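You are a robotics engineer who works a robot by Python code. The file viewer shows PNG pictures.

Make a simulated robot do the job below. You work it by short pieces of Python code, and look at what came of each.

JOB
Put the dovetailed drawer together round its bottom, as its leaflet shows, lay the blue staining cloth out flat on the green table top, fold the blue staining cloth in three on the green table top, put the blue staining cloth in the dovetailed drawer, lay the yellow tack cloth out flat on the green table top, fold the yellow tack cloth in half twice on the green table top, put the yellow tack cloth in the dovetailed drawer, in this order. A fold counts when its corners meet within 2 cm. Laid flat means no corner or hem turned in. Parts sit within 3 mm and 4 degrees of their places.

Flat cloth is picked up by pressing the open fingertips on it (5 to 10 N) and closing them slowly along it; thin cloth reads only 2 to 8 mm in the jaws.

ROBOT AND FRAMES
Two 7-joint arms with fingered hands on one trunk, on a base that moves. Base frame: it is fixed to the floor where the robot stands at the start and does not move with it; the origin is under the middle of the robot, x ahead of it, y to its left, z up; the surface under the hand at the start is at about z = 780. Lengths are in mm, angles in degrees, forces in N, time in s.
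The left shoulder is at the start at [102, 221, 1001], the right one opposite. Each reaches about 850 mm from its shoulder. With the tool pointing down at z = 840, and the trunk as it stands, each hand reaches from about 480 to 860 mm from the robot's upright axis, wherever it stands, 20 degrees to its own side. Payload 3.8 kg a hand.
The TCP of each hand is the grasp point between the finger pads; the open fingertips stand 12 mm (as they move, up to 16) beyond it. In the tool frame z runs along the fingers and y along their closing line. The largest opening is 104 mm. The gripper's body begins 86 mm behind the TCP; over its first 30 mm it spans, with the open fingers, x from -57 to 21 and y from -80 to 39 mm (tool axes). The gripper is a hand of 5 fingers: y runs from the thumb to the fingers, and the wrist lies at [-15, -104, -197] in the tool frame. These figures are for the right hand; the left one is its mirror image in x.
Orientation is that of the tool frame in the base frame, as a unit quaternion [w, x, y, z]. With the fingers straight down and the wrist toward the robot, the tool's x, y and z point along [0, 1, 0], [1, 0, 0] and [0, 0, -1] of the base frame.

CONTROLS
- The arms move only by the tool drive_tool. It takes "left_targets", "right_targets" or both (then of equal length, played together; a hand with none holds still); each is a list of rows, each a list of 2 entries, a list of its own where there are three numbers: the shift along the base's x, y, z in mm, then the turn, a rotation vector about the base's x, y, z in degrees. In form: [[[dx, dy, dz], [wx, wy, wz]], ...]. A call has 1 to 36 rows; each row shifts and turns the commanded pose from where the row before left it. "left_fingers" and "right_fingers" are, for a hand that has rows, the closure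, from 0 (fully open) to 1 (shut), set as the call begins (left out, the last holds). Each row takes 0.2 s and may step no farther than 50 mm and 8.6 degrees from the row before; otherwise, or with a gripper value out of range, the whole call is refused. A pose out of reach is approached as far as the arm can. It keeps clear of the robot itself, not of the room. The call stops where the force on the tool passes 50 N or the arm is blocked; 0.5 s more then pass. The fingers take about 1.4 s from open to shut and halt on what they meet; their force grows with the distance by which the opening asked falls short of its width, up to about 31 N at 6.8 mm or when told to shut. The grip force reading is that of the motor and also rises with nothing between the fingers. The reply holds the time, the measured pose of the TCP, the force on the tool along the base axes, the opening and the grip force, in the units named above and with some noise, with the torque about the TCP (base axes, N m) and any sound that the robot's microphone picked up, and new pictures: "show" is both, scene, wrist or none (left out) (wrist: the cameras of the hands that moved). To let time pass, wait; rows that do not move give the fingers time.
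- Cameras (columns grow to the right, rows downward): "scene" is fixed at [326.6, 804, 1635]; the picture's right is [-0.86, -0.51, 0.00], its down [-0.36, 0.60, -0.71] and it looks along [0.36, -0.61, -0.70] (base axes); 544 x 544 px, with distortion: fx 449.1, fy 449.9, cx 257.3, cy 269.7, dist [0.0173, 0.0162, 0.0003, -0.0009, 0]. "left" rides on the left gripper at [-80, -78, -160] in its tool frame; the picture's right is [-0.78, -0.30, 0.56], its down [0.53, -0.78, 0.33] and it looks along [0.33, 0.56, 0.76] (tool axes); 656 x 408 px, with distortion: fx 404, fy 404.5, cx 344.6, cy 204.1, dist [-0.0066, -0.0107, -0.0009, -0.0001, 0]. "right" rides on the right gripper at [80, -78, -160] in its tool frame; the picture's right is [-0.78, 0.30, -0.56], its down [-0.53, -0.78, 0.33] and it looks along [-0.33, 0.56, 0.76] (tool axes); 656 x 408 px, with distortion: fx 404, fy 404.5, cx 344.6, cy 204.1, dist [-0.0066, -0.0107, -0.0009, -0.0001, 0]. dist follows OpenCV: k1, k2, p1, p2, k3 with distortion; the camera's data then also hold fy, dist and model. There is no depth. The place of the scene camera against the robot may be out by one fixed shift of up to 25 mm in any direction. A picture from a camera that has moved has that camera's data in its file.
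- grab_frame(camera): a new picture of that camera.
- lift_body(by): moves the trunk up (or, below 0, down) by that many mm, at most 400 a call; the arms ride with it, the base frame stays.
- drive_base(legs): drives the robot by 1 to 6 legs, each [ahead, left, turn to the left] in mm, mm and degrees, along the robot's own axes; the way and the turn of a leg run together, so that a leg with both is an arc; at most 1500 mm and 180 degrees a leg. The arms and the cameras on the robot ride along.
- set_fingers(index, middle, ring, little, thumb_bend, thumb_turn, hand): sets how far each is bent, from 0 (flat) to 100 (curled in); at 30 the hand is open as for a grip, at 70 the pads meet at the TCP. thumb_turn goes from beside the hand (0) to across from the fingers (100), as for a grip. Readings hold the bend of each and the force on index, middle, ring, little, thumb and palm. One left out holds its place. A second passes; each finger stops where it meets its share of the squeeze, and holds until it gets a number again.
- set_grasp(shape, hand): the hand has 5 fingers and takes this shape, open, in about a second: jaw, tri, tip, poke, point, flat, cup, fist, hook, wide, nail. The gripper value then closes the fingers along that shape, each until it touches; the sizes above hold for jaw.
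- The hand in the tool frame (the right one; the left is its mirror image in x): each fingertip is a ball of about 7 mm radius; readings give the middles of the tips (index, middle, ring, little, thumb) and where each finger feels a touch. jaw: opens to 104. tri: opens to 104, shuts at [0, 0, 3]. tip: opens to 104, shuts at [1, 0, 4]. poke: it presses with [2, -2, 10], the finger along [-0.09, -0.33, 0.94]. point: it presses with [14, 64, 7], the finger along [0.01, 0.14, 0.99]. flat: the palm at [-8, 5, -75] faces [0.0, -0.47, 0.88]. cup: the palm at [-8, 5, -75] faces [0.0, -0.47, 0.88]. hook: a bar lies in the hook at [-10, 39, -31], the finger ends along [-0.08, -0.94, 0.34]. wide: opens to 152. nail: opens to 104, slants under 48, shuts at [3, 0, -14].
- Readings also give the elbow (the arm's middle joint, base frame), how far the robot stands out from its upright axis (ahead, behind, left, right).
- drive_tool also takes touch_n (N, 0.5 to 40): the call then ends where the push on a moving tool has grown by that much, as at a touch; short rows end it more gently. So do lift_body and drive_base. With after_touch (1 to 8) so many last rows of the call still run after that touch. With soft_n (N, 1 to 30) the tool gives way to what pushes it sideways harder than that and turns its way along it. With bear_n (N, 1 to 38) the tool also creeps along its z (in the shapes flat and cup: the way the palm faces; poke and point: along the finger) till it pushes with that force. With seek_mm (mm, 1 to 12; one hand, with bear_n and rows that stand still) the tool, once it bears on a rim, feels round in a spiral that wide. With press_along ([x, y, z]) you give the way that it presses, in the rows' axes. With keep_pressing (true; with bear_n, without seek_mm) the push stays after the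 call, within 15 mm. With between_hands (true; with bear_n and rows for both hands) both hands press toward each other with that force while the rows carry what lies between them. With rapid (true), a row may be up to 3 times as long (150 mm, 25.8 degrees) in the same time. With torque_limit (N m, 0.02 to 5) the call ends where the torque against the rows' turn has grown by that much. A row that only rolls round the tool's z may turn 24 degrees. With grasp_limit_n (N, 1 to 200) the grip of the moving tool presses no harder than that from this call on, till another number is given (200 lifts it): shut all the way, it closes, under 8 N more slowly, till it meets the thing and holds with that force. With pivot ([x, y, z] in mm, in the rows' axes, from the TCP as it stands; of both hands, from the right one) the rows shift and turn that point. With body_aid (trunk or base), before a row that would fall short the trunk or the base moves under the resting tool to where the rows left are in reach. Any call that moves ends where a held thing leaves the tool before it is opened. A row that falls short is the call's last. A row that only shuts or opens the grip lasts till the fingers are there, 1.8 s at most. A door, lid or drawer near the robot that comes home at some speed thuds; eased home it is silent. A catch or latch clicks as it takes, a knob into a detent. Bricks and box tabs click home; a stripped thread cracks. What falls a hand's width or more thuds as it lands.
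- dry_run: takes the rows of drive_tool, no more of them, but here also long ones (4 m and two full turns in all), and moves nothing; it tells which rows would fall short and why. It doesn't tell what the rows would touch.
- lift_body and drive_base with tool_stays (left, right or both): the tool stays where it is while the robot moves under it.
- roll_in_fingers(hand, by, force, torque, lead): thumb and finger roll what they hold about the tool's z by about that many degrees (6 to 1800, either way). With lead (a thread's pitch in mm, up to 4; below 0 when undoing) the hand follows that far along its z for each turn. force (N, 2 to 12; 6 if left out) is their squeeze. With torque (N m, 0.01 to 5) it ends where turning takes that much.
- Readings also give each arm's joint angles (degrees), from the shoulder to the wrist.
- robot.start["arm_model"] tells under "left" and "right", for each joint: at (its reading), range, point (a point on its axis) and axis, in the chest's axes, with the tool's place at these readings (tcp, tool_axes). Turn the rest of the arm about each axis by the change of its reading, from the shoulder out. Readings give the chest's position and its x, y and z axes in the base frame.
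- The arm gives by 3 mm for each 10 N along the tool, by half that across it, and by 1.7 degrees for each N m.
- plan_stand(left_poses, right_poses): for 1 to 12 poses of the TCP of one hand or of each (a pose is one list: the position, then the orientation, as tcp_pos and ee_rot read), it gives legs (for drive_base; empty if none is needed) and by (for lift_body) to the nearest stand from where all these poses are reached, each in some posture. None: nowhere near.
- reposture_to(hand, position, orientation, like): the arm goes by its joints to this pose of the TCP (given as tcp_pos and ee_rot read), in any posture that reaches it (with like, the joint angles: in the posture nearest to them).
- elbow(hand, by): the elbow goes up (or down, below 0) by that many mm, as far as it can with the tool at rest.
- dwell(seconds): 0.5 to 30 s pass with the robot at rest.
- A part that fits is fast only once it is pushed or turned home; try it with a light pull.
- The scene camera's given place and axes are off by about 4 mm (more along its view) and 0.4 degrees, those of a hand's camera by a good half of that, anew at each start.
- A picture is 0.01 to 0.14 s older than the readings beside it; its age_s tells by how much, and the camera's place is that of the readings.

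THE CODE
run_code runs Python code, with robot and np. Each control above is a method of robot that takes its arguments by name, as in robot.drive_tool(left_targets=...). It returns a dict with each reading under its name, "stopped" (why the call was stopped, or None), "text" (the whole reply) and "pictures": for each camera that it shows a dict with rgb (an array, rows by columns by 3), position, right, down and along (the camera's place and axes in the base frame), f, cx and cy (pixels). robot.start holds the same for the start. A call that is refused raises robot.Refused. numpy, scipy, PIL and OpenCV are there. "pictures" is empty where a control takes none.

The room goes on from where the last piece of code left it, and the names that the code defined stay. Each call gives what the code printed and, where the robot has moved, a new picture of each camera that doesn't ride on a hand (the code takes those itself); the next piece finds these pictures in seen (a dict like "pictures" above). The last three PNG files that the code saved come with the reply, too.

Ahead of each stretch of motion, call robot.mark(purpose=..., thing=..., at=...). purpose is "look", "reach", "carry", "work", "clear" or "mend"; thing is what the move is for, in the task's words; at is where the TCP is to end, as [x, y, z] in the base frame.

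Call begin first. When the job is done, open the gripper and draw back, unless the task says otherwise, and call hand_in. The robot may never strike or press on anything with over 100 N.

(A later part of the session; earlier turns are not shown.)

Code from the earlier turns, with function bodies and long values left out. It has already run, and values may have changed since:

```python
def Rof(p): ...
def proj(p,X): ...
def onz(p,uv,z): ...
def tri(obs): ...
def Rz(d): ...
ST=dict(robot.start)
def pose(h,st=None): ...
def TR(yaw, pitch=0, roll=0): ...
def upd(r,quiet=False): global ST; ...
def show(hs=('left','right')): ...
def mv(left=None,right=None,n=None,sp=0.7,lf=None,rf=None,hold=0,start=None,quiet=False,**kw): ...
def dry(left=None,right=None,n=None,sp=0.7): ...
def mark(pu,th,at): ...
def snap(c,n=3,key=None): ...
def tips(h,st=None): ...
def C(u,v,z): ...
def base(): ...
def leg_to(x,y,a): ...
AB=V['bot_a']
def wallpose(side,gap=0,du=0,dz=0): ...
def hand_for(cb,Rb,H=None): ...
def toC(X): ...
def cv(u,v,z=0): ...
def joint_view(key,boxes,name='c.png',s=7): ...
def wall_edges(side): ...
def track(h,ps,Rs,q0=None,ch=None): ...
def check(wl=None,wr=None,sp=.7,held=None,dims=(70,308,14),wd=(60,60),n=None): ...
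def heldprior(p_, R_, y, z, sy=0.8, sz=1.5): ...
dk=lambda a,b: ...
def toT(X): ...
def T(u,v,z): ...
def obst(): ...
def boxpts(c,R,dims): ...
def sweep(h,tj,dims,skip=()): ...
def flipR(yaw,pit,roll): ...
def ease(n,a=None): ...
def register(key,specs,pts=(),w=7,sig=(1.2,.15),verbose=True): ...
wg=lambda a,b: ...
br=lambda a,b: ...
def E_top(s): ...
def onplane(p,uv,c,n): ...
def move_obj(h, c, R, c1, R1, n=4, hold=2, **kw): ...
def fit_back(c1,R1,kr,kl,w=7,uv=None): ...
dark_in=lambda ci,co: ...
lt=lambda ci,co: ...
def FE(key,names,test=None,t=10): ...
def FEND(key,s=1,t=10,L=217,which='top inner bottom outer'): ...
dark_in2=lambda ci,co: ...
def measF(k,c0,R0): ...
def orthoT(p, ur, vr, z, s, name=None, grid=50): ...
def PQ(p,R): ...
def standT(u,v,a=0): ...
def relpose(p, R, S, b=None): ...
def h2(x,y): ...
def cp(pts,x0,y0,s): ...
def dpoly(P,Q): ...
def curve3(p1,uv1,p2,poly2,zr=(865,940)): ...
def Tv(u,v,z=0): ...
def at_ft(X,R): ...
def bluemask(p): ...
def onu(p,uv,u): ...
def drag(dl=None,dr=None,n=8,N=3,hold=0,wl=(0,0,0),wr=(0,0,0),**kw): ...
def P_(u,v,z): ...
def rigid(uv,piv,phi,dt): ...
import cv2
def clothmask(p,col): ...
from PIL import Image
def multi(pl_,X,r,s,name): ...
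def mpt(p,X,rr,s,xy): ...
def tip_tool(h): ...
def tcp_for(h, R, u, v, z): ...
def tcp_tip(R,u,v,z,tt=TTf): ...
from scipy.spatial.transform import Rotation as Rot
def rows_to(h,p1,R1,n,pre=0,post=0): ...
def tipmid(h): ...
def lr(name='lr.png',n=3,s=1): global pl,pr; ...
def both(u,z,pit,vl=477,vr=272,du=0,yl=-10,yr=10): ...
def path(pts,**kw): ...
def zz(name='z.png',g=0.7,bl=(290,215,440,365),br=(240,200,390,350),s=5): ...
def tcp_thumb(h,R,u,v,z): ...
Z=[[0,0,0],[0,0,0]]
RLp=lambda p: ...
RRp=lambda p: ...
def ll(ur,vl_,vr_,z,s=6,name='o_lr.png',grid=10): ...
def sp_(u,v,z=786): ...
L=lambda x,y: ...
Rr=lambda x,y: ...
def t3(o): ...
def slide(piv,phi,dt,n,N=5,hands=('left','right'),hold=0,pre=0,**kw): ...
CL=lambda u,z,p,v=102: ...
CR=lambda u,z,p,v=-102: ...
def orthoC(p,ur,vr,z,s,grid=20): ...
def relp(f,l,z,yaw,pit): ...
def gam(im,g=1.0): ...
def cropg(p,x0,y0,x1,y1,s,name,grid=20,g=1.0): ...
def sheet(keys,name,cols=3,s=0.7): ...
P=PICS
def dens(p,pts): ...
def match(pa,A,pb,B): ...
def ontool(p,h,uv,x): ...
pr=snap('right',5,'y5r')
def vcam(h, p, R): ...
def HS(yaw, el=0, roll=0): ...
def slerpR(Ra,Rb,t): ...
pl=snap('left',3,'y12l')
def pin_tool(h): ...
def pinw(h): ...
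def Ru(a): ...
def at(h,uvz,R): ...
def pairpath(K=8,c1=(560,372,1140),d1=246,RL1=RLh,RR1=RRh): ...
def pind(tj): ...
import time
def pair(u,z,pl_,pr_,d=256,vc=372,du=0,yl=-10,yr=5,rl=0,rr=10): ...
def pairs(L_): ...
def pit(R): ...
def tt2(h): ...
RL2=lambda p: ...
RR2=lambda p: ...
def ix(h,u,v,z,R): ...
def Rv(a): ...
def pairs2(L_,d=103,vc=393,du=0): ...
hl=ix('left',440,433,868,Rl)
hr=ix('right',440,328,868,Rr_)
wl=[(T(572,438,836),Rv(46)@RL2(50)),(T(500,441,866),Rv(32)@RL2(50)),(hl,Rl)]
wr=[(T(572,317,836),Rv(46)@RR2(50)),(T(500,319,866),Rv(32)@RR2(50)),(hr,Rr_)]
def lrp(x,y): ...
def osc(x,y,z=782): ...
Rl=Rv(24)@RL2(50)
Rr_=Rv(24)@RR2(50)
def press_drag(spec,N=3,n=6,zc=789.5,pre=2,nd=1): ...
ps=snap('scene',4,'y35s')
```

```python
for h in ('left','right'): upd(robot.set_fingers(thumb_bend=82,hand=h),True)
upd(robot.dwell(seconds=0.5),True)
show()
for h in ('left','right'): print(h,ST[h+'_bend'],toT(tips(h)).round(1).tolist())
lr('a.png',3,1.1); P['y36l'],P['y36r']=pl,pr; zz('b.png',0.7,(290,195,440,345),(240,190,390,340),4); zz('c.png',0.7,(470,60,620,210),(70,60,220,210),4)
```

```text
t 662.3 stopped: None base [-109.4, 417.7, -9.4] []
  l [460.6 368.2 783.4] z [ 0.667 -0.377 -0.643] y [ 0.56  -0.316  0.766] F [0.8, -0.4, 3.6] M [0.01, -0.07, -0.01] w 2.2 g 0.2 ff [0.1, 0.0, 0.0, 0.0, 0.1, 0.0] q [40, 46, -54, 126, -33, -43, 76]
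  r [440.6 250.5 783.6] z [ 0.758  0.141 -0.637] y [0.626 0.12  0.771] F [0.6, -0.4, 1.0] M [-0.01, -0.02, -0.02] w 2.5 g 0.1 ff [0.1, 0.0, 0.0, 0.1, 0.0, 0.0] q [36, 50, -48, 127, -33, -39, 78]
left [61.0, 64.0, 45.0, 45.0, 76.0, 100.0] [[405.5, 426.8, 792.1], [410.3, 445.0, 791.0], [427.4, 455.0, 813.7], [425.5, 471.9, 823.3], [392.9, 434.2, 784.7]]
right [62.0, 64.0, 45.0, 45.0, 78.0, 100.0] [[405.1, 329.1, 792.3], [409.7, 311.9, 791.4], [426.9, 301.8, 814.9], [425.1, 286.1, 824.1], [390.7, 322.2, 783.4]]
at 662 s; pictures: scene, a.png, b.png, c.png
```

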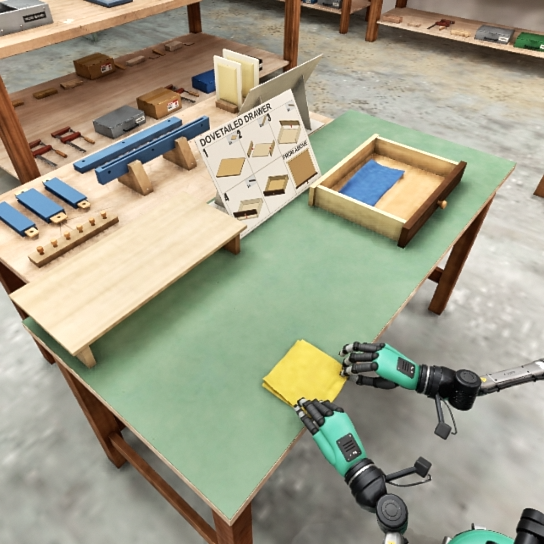

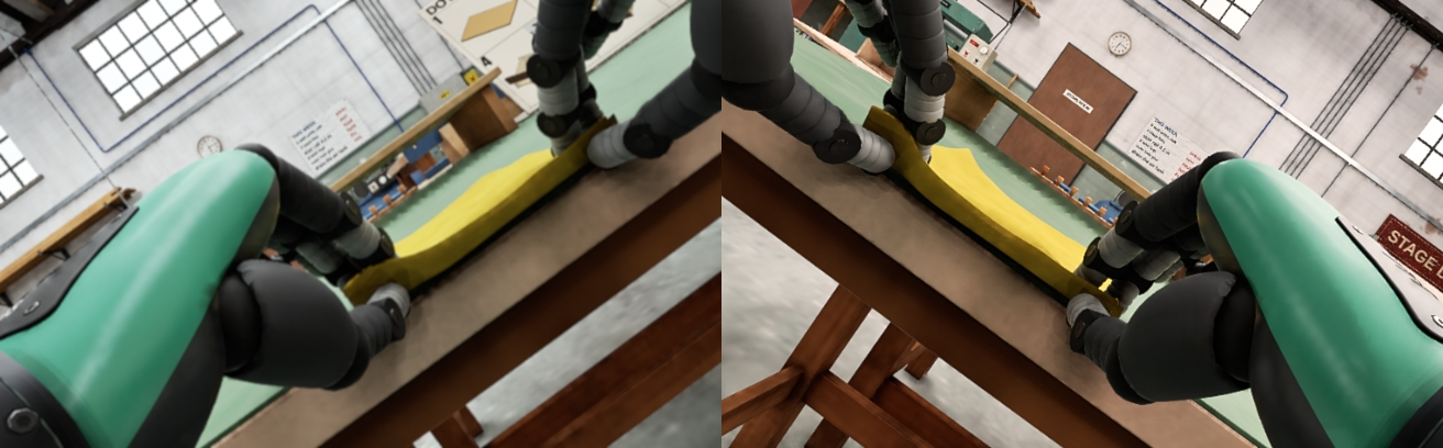

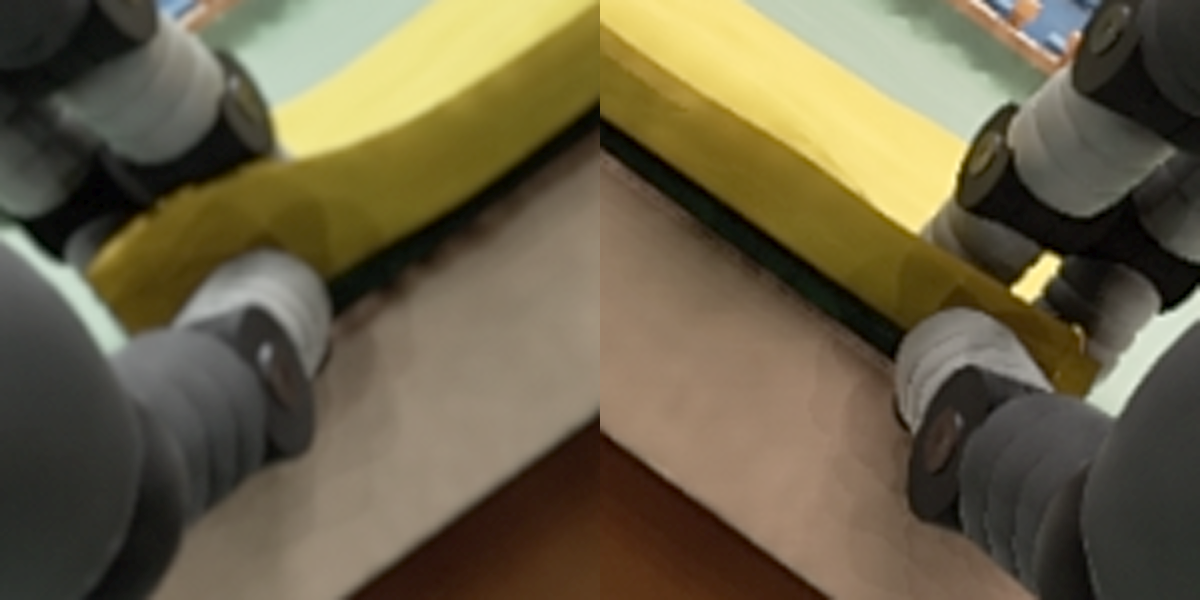

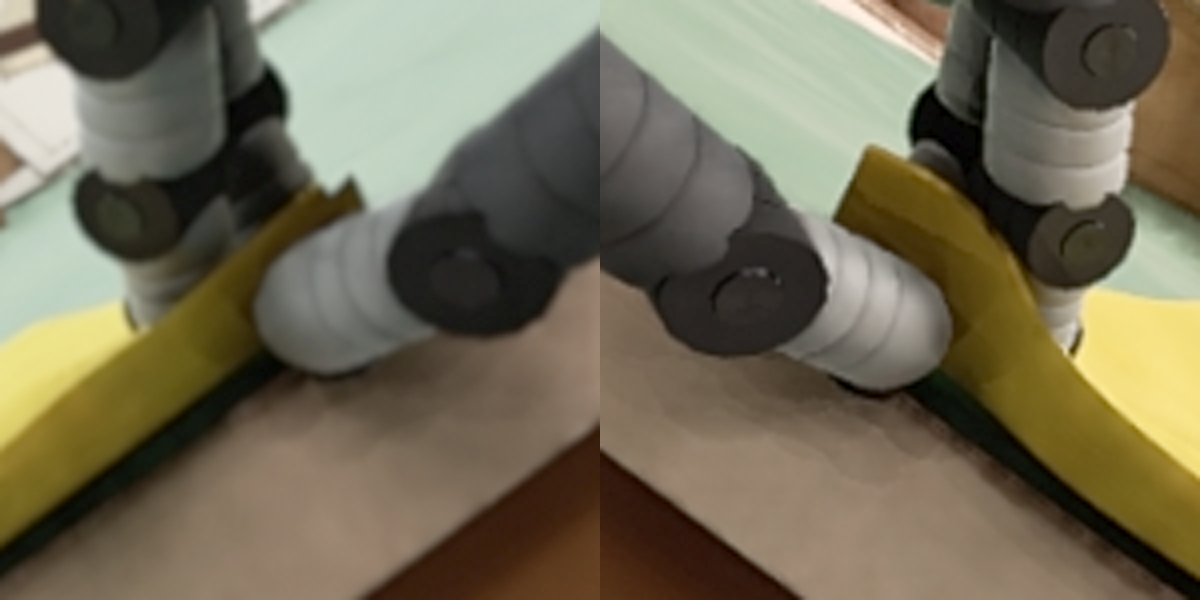

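```python
PT={h:pin_tool(h) for h in ('left','right')}; a,b=pinw('left'),pinw('right'); print(a,b)
d0=a[1]-b[1]; vc0=(a[1]+b[1])/2
mark('carry','yellow tack cloth',C(0,-60,820))
wl,wr=pairs2([(399,806,3),(406,835,7)],d=d0,vc=vc0); mv(wl,wr,n=4)
PT={h:pin_tool(h) for h in ('left','right')}; print(PT,pinw('left'),pinw('right'),ST['left_bend'],ST['right_bend'])
lr('a.png',3,1.1); zz('b.png',0.7,(290,195,440,345),(240,190,390,340),4); zz('c.png',0.7,(470,60,620,210),(70,60,220,210),4)
```

```text
[399.21569506 430.50648559 788.37308872] [397.89199912 325.67580363 787.85972209]
t 663.8 stopped: None base [-109.4, 417.7, -9.4] []
  l [466.5 368.8 829. ] z [ 0.586 -0.361 -0.725] y [ 0.648 -0.329  0.687] F [0.8, 0.6, -0.1] M [-0.01, 0.03, 0.01] w 1.3 g 0.2 ff [0.1, 0.0, 0.0, 0.0, 0.1, 0.0] q [51, 47, -53, 130, -9, -51, 65]
  r [448.9 248.2 830.8] z [ 0.67   0.154 -0.726] y [0.72  0.106 0.686] F [-0.3, 0.5, 0.4] M [0.01, -0.01, -0.01] w 1.9 g 0.1 ff [0.0, 0.1, 0.0, 0.0, 0.0, 0.0] q [49, 52, -49, 131, -6, -47, 66]
{'left': array([-5.45,  9.85,  1.65]), 'right': array([ 5.4 , 11.65,  1.3 ])} [406.03624091 432.33274857 834.7995591 ] [409.39635807 326.18100672 838.06344855] [60.0, 66.0, 45.0, 45.0, 77.0, 100.0] [59.0, 64.0, 45.0, 47.0, 77.0, 100.0]
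at 664 s; pictures: scene, a.png, b.png, c.png
```

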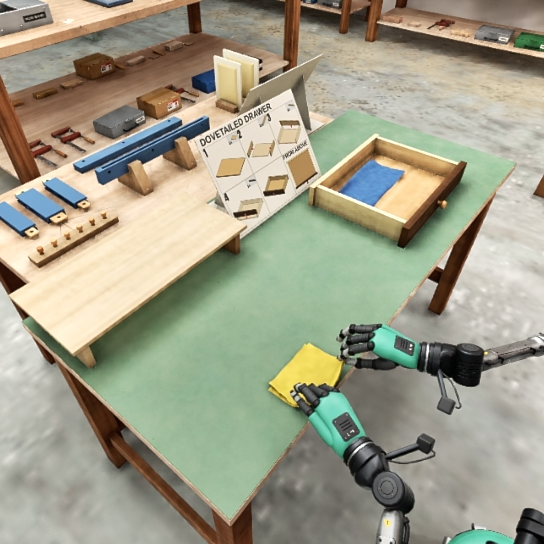

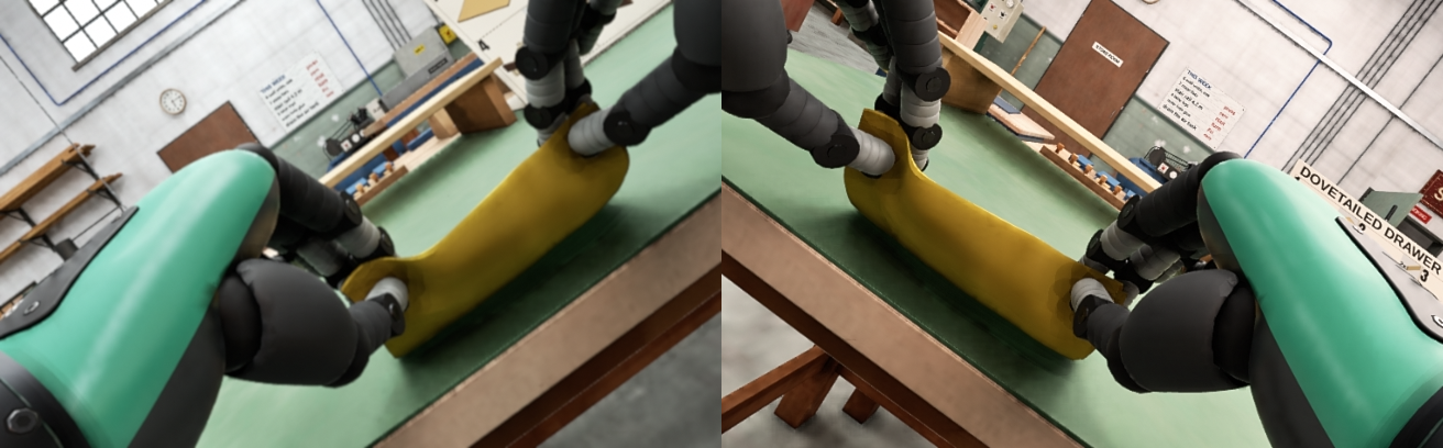

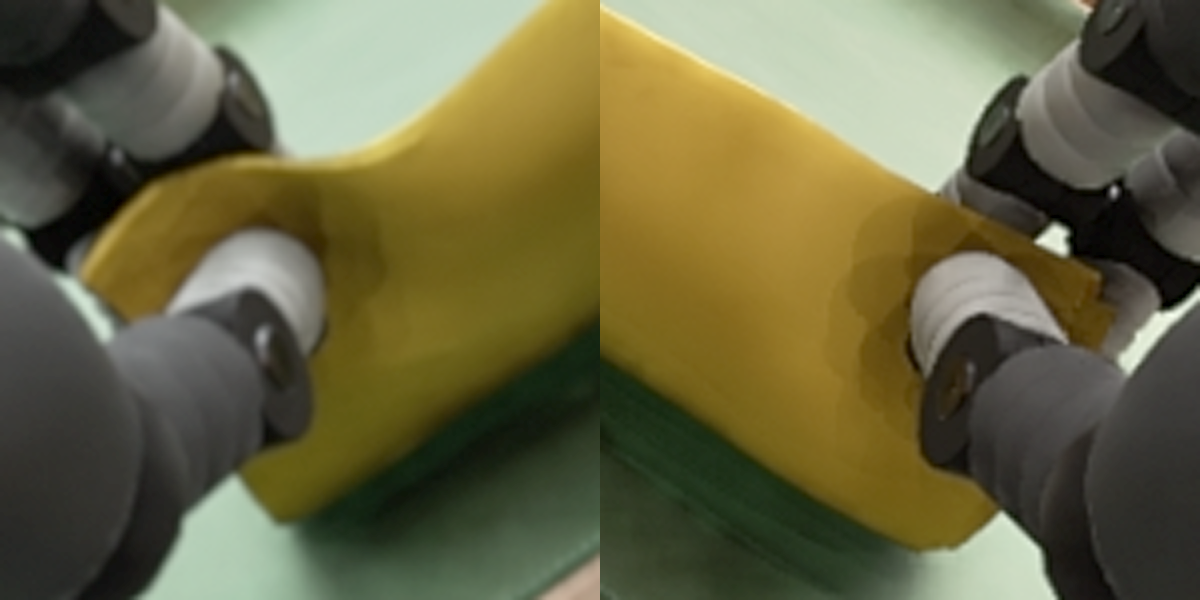

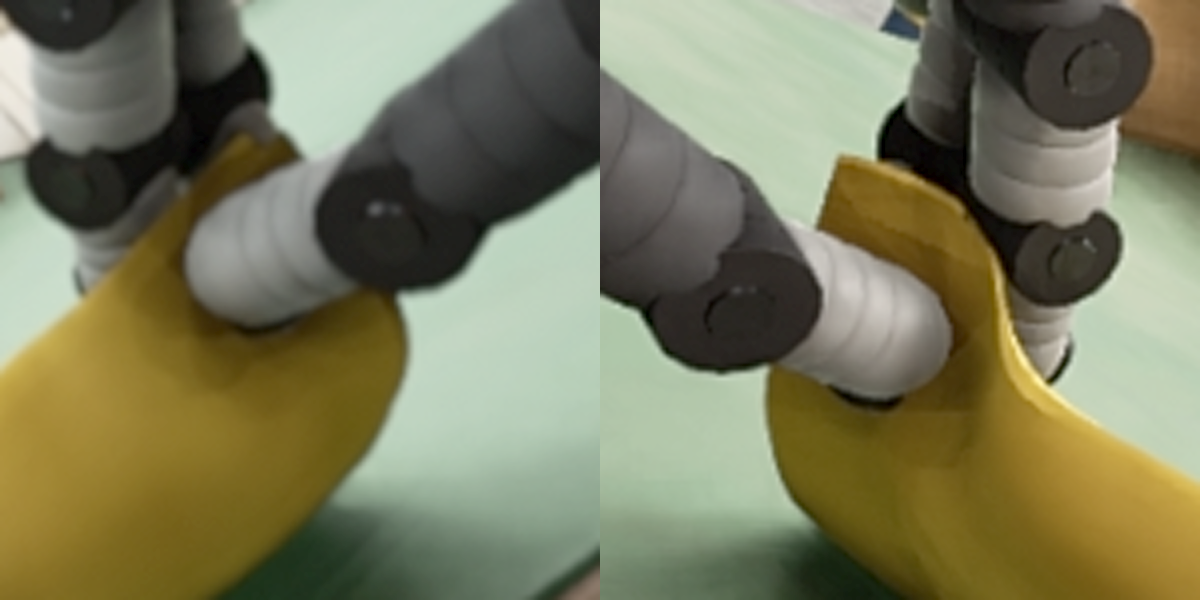

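```python
wl,wr=pairs2([(410,890,14),(404,950,21),(396,1000,25)],d=105.5,vc=382)
r=dry(wl,wr,sp=0.55)
if 'every row' in r['text']:
    mv(wl,wr,sp=0.55); time.sleep(1.5)
    PT={h:pin_tool(h) for h in ('left','right')}; print(PT,pinw('left'),pinw('right'),ST['left_bend'],ST['right_bend'])
    lr('a.png',3,1.1); ps=snap('scene',4,'y37s'); cropg(ps,300,260,440,400,6,'c.png',20)
```

```text
8 rows; every row is in reach
left fingertips at the last pose, as now bent (base frame): [[469.0, 358.0, 999.0], [472.0, 376.0, 995.0], [501.0, 381.0, 1009.0], [506.0, 398.0, 1019.0], [455.0, 367.0, 999.0]]
right fingertips at the last pose, as now bent (base frame): [[453.0, 263.0, 999.0], [450.0, 245.0, 993.0], [474.0, 230.0, 1008.0], [473.0, 214.0, 1018.0], [436.0, 259.0, 1000.0]]
t 666.0 stopped: None base [-109.4, 417.7, -9.4] []
  l [454.8 371.  995.8] z [ 0.331 -0.318 -0.889] y [ 0.825 -0.361  0.436] F [1.8, -0.1, 0.3] M [-0.01, 0.0, 0.0] w 1.7 g 0.0 ff [0.0, 0.0, 0.0, 0.1, 0.1, 0.0] q [84, 39, -42, 126, 43, -82, 52]
  r [433.2 253.3 994.1] z [ 0.415  0.199 -0.888] y [0.897 0.075 0.436] F [-0.3, -0.1, -0.3] M [0.01, 0.01, 0.01] w 2.3 g 0.0 ff [0.0, 0.1, 0.0, 0.1, 0.0, 0.1] q [83, 45, -42, 127, 47, -79, 52]
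{'left': array([-6.2, 10.7,  2.1]), 'right': array([ 5.8 , 12.85,  2.  ])} [396.30800252 431.55854225 999.48232424] [396.17916514 329.45638038 998.77739662] [59.0, 66.0, 45.0, 45.0, 77.0, 100.0] [58.0, 64.0, 45.0, 45.0, 77.0, 100.0]
at 668 s; pictures: scene, a.png, c.png
```

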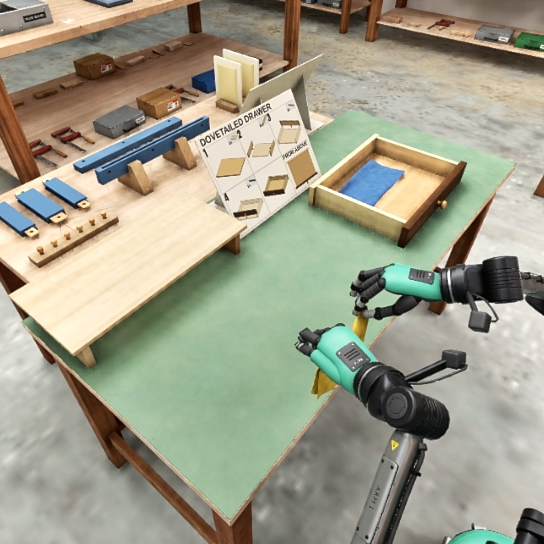

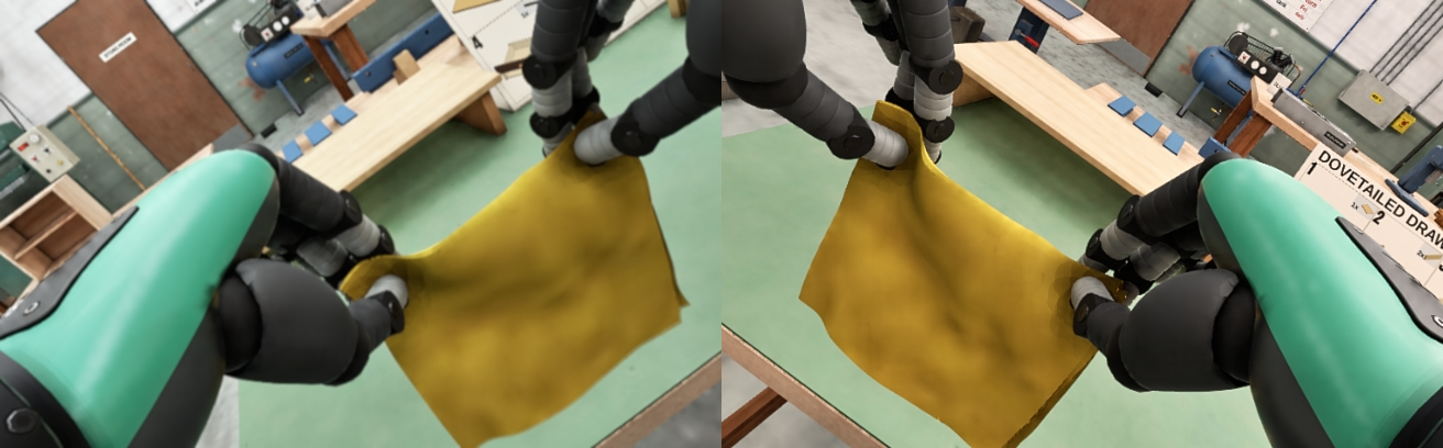

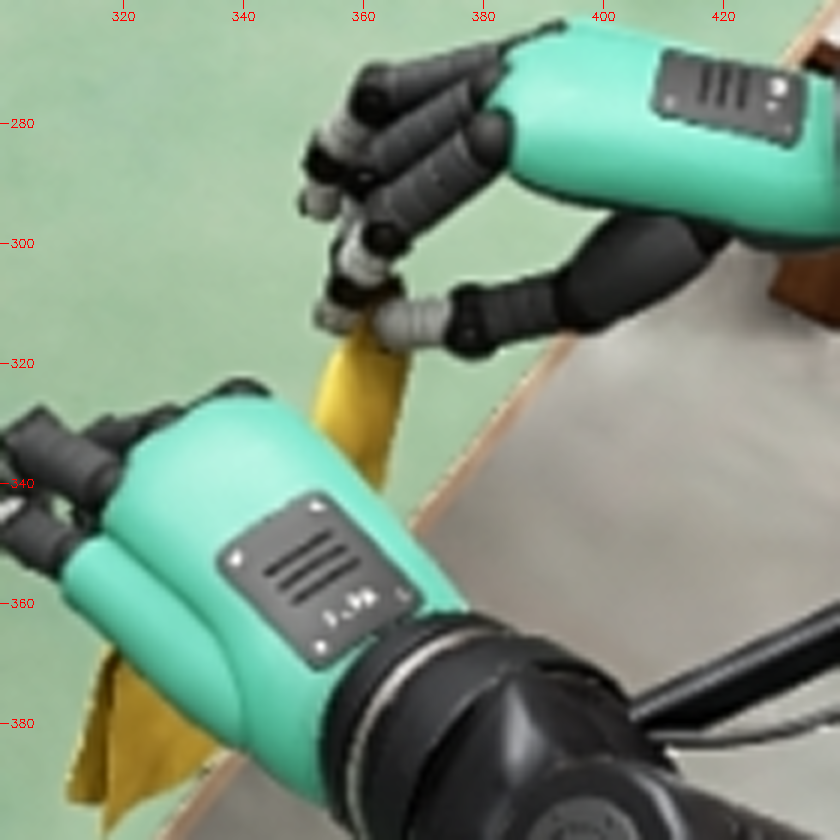

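```python
b=base(); pc=(T(*pinw('left'))+T(*pinw('right')))/2; relc=Rz(-b[2])@(pc-[b[0],b[1],0]); print(relc)
tgt=C(-205,0,0)-Rz(AB)@[relc[0],relc[1],0]; print(tgt,toT(tgt),leg_to(tgt[0],tgt[1],AB))
upd(robot.drive_base(legs=[leg_to(tgt[0],tgt[1],AB)])); time.sleep(1)
def pinC(h): p,R=pose(h); return np.ravel(toC(p+R@PT[h]))
print(pinC('left'),pinC('right'),ST['left_bend'],ST['right_bend'])
lr('a.png',3,1.1); P['y38l'],P['y38r']=pl,pr; ps=snap('scene',4,'y38s'); cropg(ps,300,100,520,280,5,'c.png',20)
```

```text
[572.39583274 -13.71587032 999.12986043]
[-163.98296758 -333.0992466     0.        ] [[-107.37727582 -355.40911971    0.        ]] [58.6, -750.5, 1.55]
t 672.5 stopped: None base [-172.8, -351.4, -8.6] []
  l [ 393.9 -386.2  994. ] z [ 0.337 -0.31  -0.889] y [ 0.831 -0.345  0.436] F [0.4, -0.7, -0.1] M [0.03, 0.01, 0.01] w 1.7 g 0.0 ff [0.0, 0.0, 0.0, 0.1, 0.0, 0.0] q [84, 39, -42, 126, 43, -82, 52]
  r [ 373.5 -503.8  994.2] z [ 0.413  0.204 -0.888] y [0.895 0.088 0.437] F [0.5, 0.3, 0.2] M [0.0, 0.01, -0.01] w 2.3 g 0.0 ff [0.1, 0.0, 0.1, 0.0, 0.0, 0.0] q [83, 45, -42, 127, 47, -79, 52]
[-209.34521419   28.51524521  997.67250416] [-211.36094671  -73.28768692  998.8873413 ] [59.0, 66.0, 45.0, 45.0, 77.0, 100.0] [58.0, 64.0, 45.0, 45.0, 77.0, 100.0]
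at 673 s; pictures: scene, a.png, c.png
```

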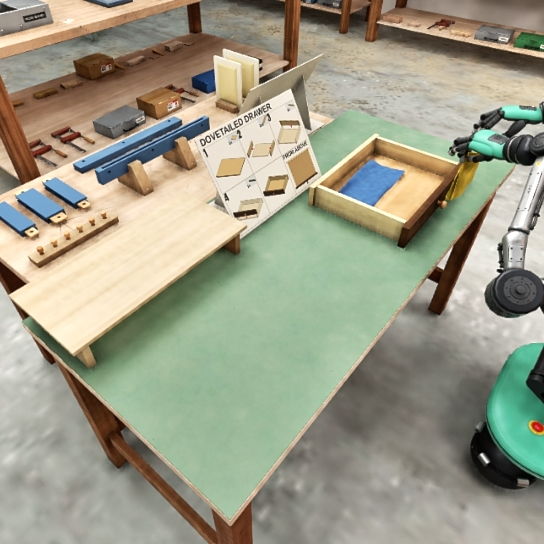

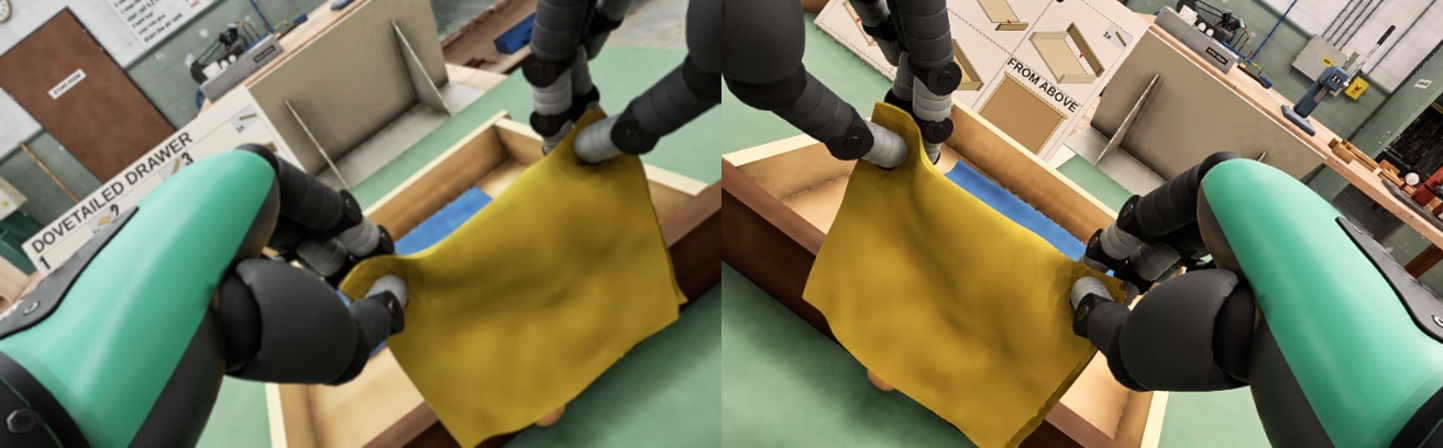

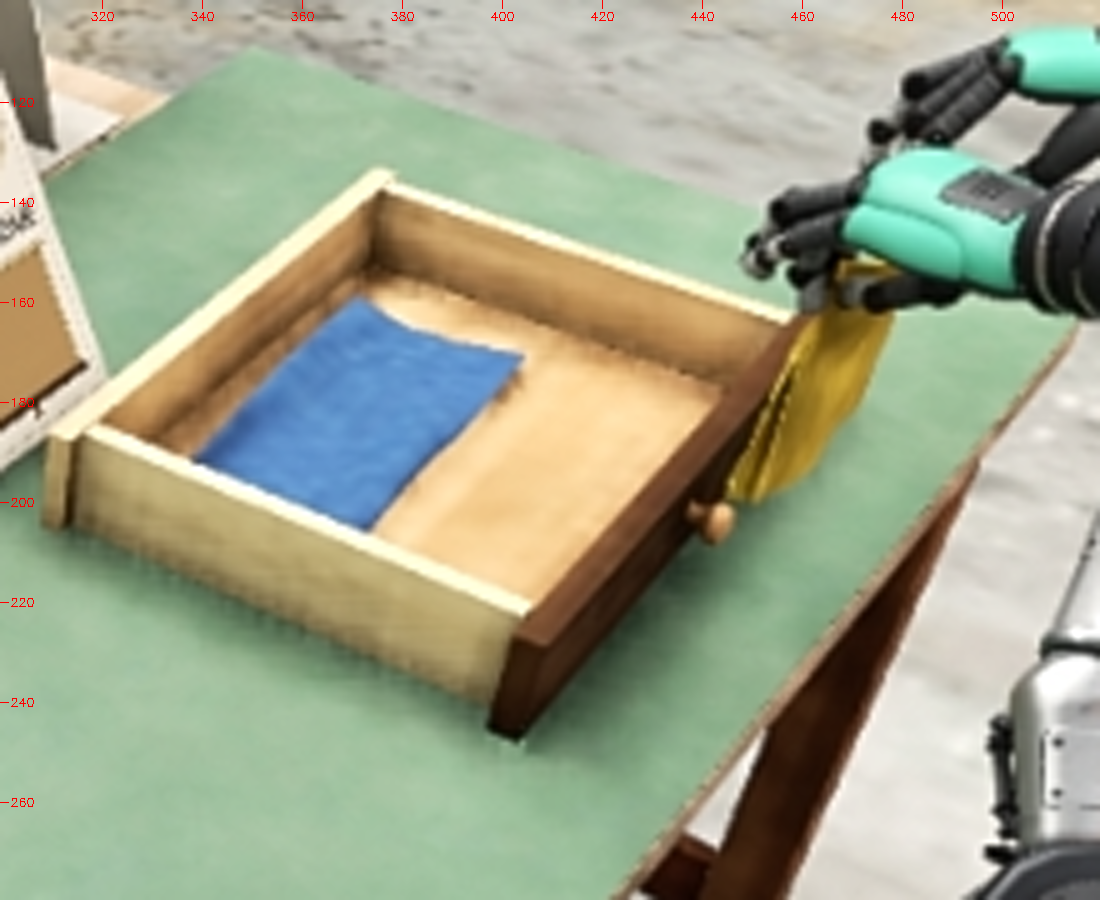

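```python
def overlayC(p):
    im=gam(p['rgb']).copy()
    def ln(a,b,c):
        X=np.array([C(*(np.array(a)+(np.array(b)-np.array(a))*k)) for k in np.linspace(0,1,40)]); Xc=(X-p['position'])@Rof(p).T; uv=proj(p,X)
        for (x,y),z in zip(uv,Xc):
            if z[2]>20 and 0<=x<655 and 0<=y<407 and np.hypot(z[0],z[1])<1.2*z[2]: im[int(round(y)),int(round(x))]=c
    R_=(255,0,0)
    for z in (850,):
        ln((-146,-185,z),(-146,185,z),R_); ln((-166,-200,z),(-166,200,z),R_); ln((145,-185,z),(145,185,z),R_); ln((-146,185,z),(145,185,z),R_); ln((-146,-185,z),(145,-185,z),R_)
    return cv2.resize(im,None,fx=2,fy=2,interpolation=cv2.INTER_NEAREST)
Image.fromarray(overlayC(pl)).save('a.png'); Image.fromarray(overlayC(pr)).save('b.png')
def tC(o): X,e=tri(o); return np.ravel(toC(X)).round(1),[x.tolist() for x in e]
print('tail left',tC([(pr,lrp(799,297)),(ps,(300+752/5,100+502/5))]))
print('tail right',tC([(pl,lrp(680,322)),(pr,lrp(1005,455))]))
def RvC(a): return Rot.from_rotvec(np.radians(a)*(Rz(AB)@[0,1,0])).as_matrix()
def pairsC(L_,d=103):
    return [(C(u,v+d/2,z)-RvC(th)@TR(AB-20,50)@PT['left'],RvC(th)@TR(AB-20,50)) for u,v,z,th in L_],[(C(u,v-d/2,z)-RvC(th)@TR(AB+20,50)@PT['right'],RvC(th)@TR(AB+20,50)) for u,v,z,th in L_]
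PC=[(-204,-17,975,31),(-180,-11,958,37),(-135,-5,928,44),(-90,-1,892,50),(-48,0,858,54),(-18,0,836,56)]
wl,wr=pairsC(PC+[(2,0,824,56),(36,0,826,48)]); r=dry(wl,wr,sp=0.5); tj=check(wl,wr,wd=(5,5),sp=0.5)
```

```text
tail left (array([-213.8,   56.3,  871.4]), [[1.9, -1.4], [0.3, 0.4]])
tail right (array([-208.5,  -97.4,  847.9]), [[-2.7, -3.1], [-2.4, 3.2]])
18 rows; every row is in reach
left fingertips at the last pose, as now bent (base frame): [[652.0, -411.0, 824.0], [653.0, -392.0, 820.0], [685.0, -386.0, 822.0], [693.0, -370.0, 830.0], [640.0, -402.0, 830.0]]
right fingertips at the last pose, as now bent (base frame): [[640.0, -506.0, 823.0], [635.0, -524.0, 819.0], [663.0, -539.0, 821.0], [666.0, -555.0, 829.0], [626.0, -510.0, 831.0]]
left rows 18 maxerr 0 min margin 18 elbow clear 194 end q [ 97.   6. -48.  30.  59. -57.   6.] [ 247. -180.  973.]
right rows 18 maxerr 0 min margin 16 elbow clear 195 end q [ 99.   2. -50.  25.  61. -56.   5.] [ 183. -616.  983.]
hand-hand [86, 87, 88, 88, 88, 88, 88, 88, 88, 88, 88, 88, 88, 88, 88, 88, 88, 88, 88]
at 673 s; pictures: scene, a.png, b.png
```

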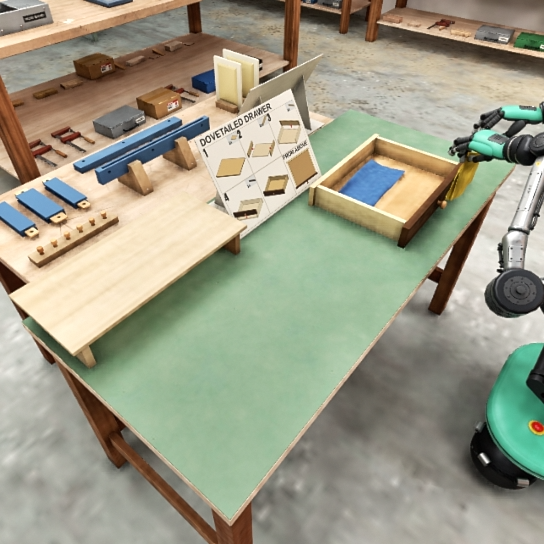

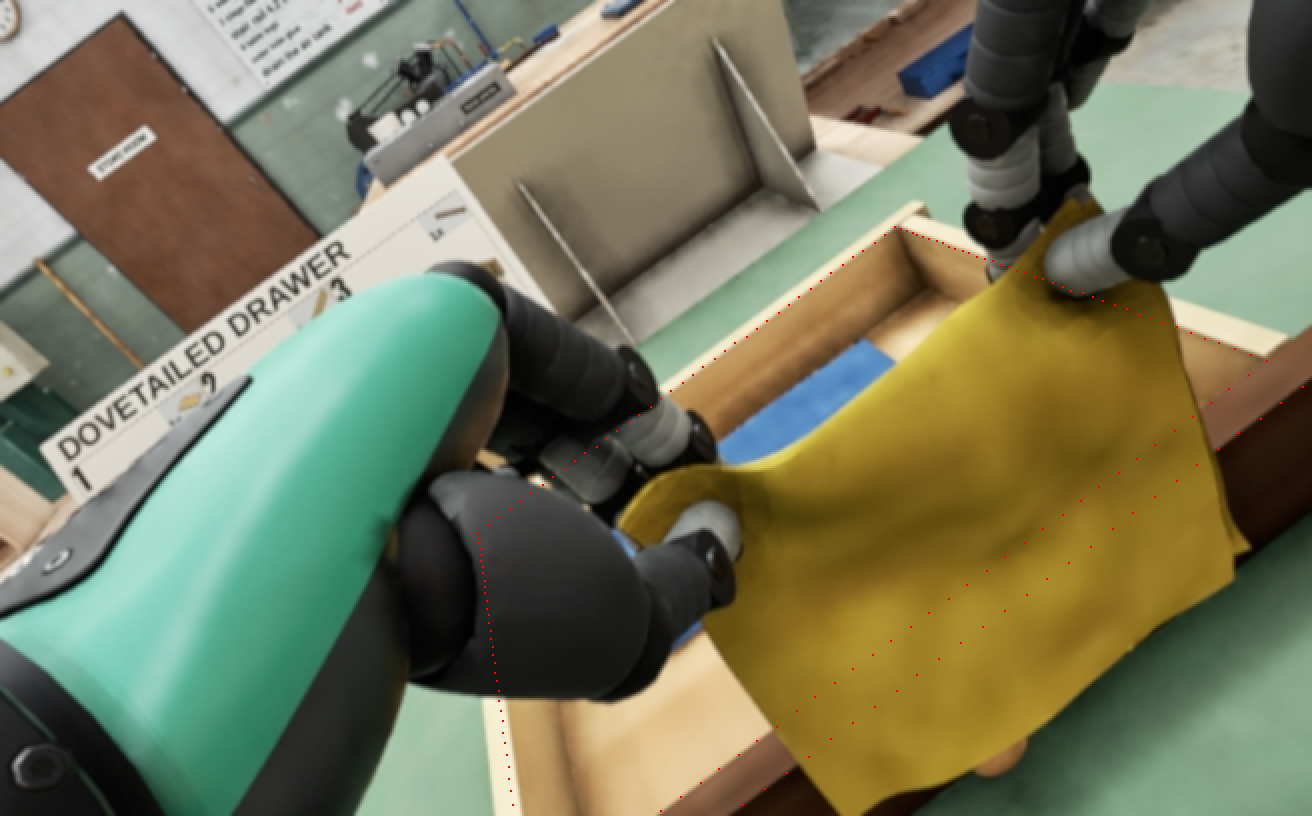

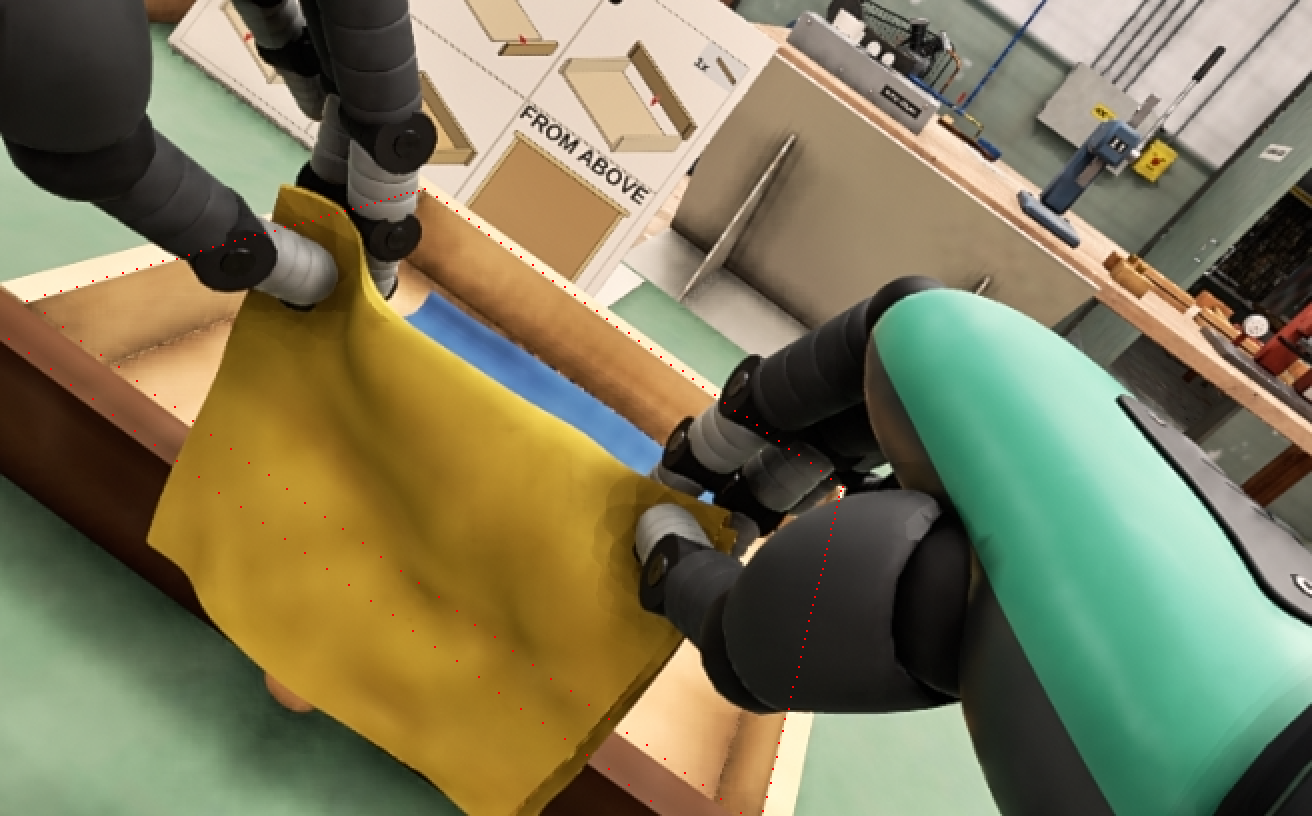

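```python
PC=[(-205,-19,977,30),(-184,-14,961,36),(-138,-7,930,44),(-90,-2,893,50),(-48,0,858,54),(-12,0,834,56)]
wl,wr=pairsC(PC); mark('carry','yellow tack cloth',C(-5,-60,824))
mv(wl,wr,sp=0.45)
print(pinC('left'),pinC('right'))
lr('a.png',3,1.1); P['y39l'],P['y39r']=pl,pr; ps=snap('scene',6,'y39s'); cropg(ps,330,120,470,250,7,'c.png',20)
```

```text
t 676.9 stopped: None base [-172.8, -351.2, -8.6] []
  l [ 591.6 -389.   836.2] z [-0.164 -0.245 -0.956] y [ 0.934 -0.351 -0.07 ] F [0.0, -0.5, -0.3] M [0.0, -0.02, -0.04] w 1.7 g 0.1 ff [0.0, 0.0, 0.0, 0.0, 0.0, 0.0] q [93, 12, -46, 47, 58, -71, 16]
  r [ 574.3 -508.8  835.4] z [-0.097  0.279 -0.955] y [ 0.993  0.087 -0.076] F [-0.2, 1.1, 0.3] M [0.02, 0.03, -0.02] w 2.1 g 0.0 ff [0.0, 0.0, 0.0, 0.0, 0.1, 0.0] q [95, 10, -49, 44, 60, -70, 16]
[-12.30943822  52.81959482 835.21880707] [-10.92015325 -50.66865147 834.1700218 ]
at 677 s; pictures: scene, a.png, c.png
```

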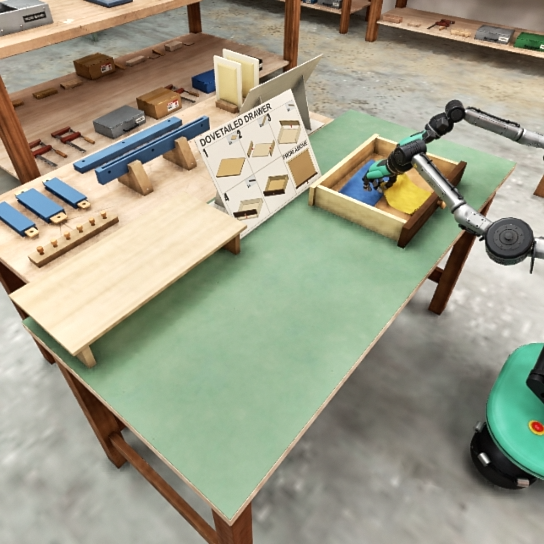

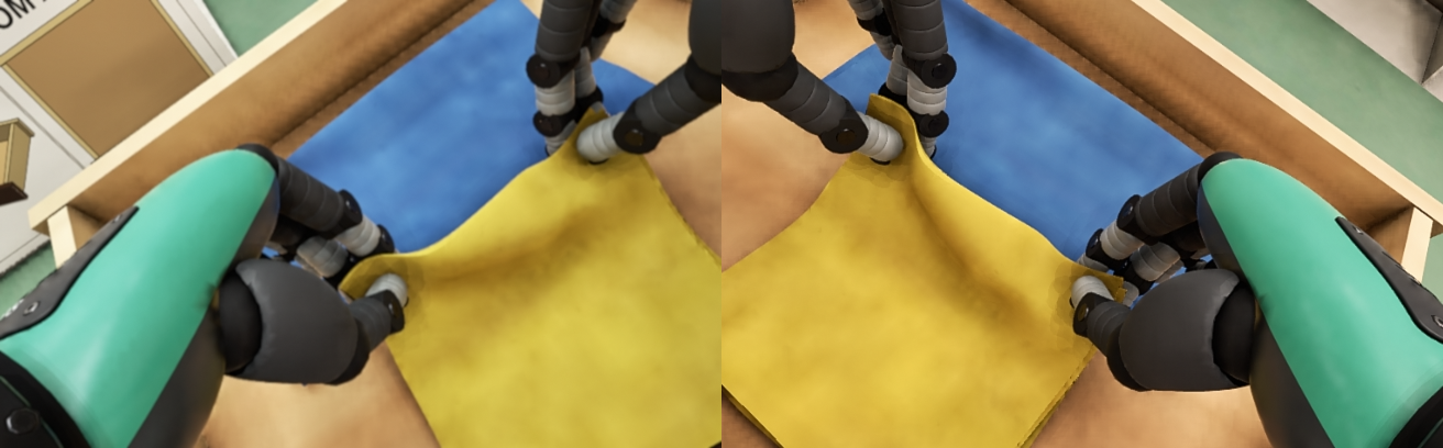

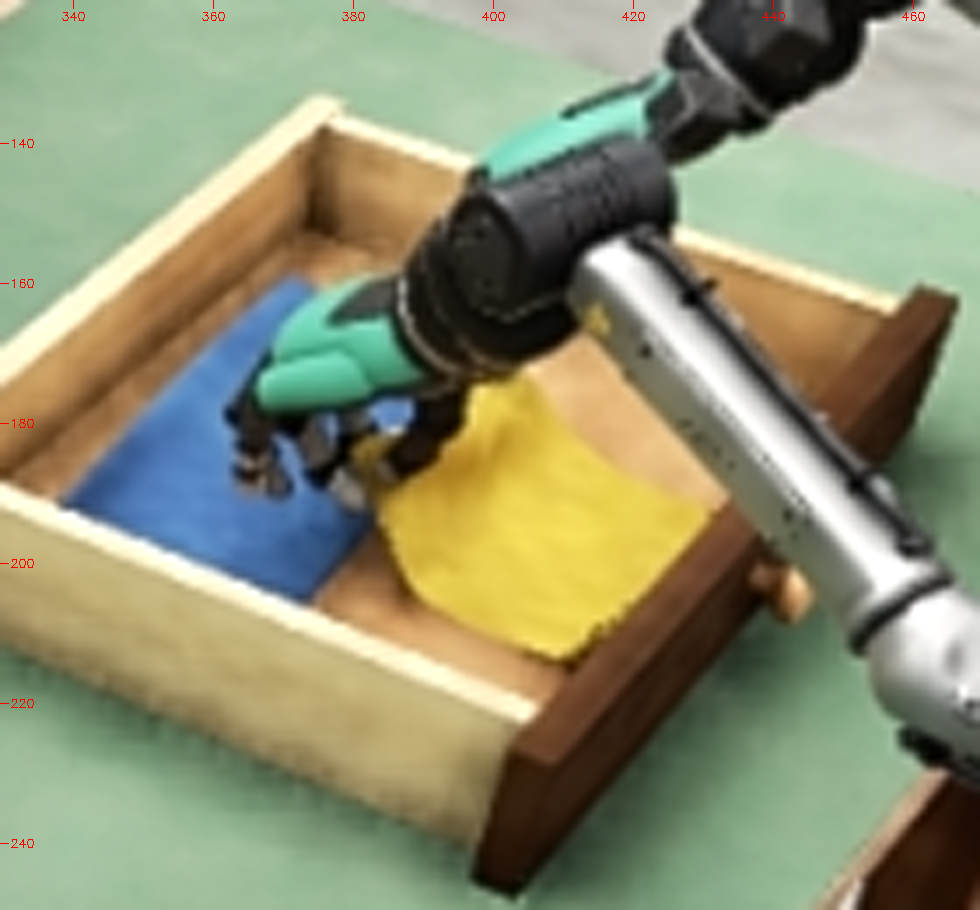

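```python
for uv in [(330+570/7,120+660/7),(330+630/7,120+607/7),(330+712/7,120+515/7)]: print(np.ravel(toC(onz(ps,uv,797)[0])).round())
wl,wr=pairsC([(-2,0,823,57)]); mv(wl,wr,n=3,grasp_limit_n=20,quiet=True)
print(pinC('left'),pinC('right'),toC(tips('left')).round(),toC(tips('right')).round())
a={}
for h,yw in (('left',-20),('right',20)):
    p,R=pose(h); q=np.ravel(toC(p))
    a[h+'_targets']=rows_to(h,C(q[0]+32,q[1],828),RvC(48)@TR(AB+yw,50),6,pre=2,post=1)
r=robot.dry_run(**a); print(r['text'][:60])
if 'every row' in r['text']:
    mark('clear','yellow tack cloth',C(20,-60,828))
    upd(robot.drive_tool(**a,left_fingers=0.64,right_fingers=0.64))
lr('a.png',4,1.1); P['y40l'],P['y40r']=pl,pr; ps=snap('scene',6,'y40s'); cropg(ps,330,120,470,250,7,'c.png',20)
```

```text
[-125.   81.  797.]
[-130.   29.  797.]
[-129.  -59.  797.]
[ -1.82695856  51.94862799 823.23546574] [ -1.98177223 -52.58067733 823.42464526] [[  5.  48. 819.]
 [  2.  67. 816.]
 [ 33.  77. 813.]
 [ 40.  94. 820.]
 [ -7.  55. 828.]] [[  3. -49. 820.]
 [  0. -69. 817.]
 [ 31. -79. 814.]
 [ 38. -95. 820.]
 [ -9. -54. 829.]]
every row is in reach
left fingertips at the last pose, as n
t 680.5 stopped: None base [-172.8, -351.2, -8.6] []
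  l [ 632.7 -396.2  827.4] z [-0.033 -0.26  -0.965] y [ 0.933 -0.353  0.063] F [0.2, 1.1, -1.0] M [0.03, -0.01, -0.04] w 38.5 g 0.1 ff [0.0, 0.0, 0.0, 0.0, 0.0, 0.1] q [95, 8, -46, 35, 57, -59, 8]
  r [ 613.6 -514.7  827.2] z [ 0.036  0.261 -0.965] y [0.994 0.089 0.062] F [-0.1, 0.4, 0.1] M [-0.02, 0.0, -0.01] w 37.3 g 0.1 ff [0.1, 0.0, 0.0, 0.0, 0.0, 0.0] q [97, 5, -48, 33, 58, -58, 9]
at 680 s; pictures: scene, a.png, c.png
```

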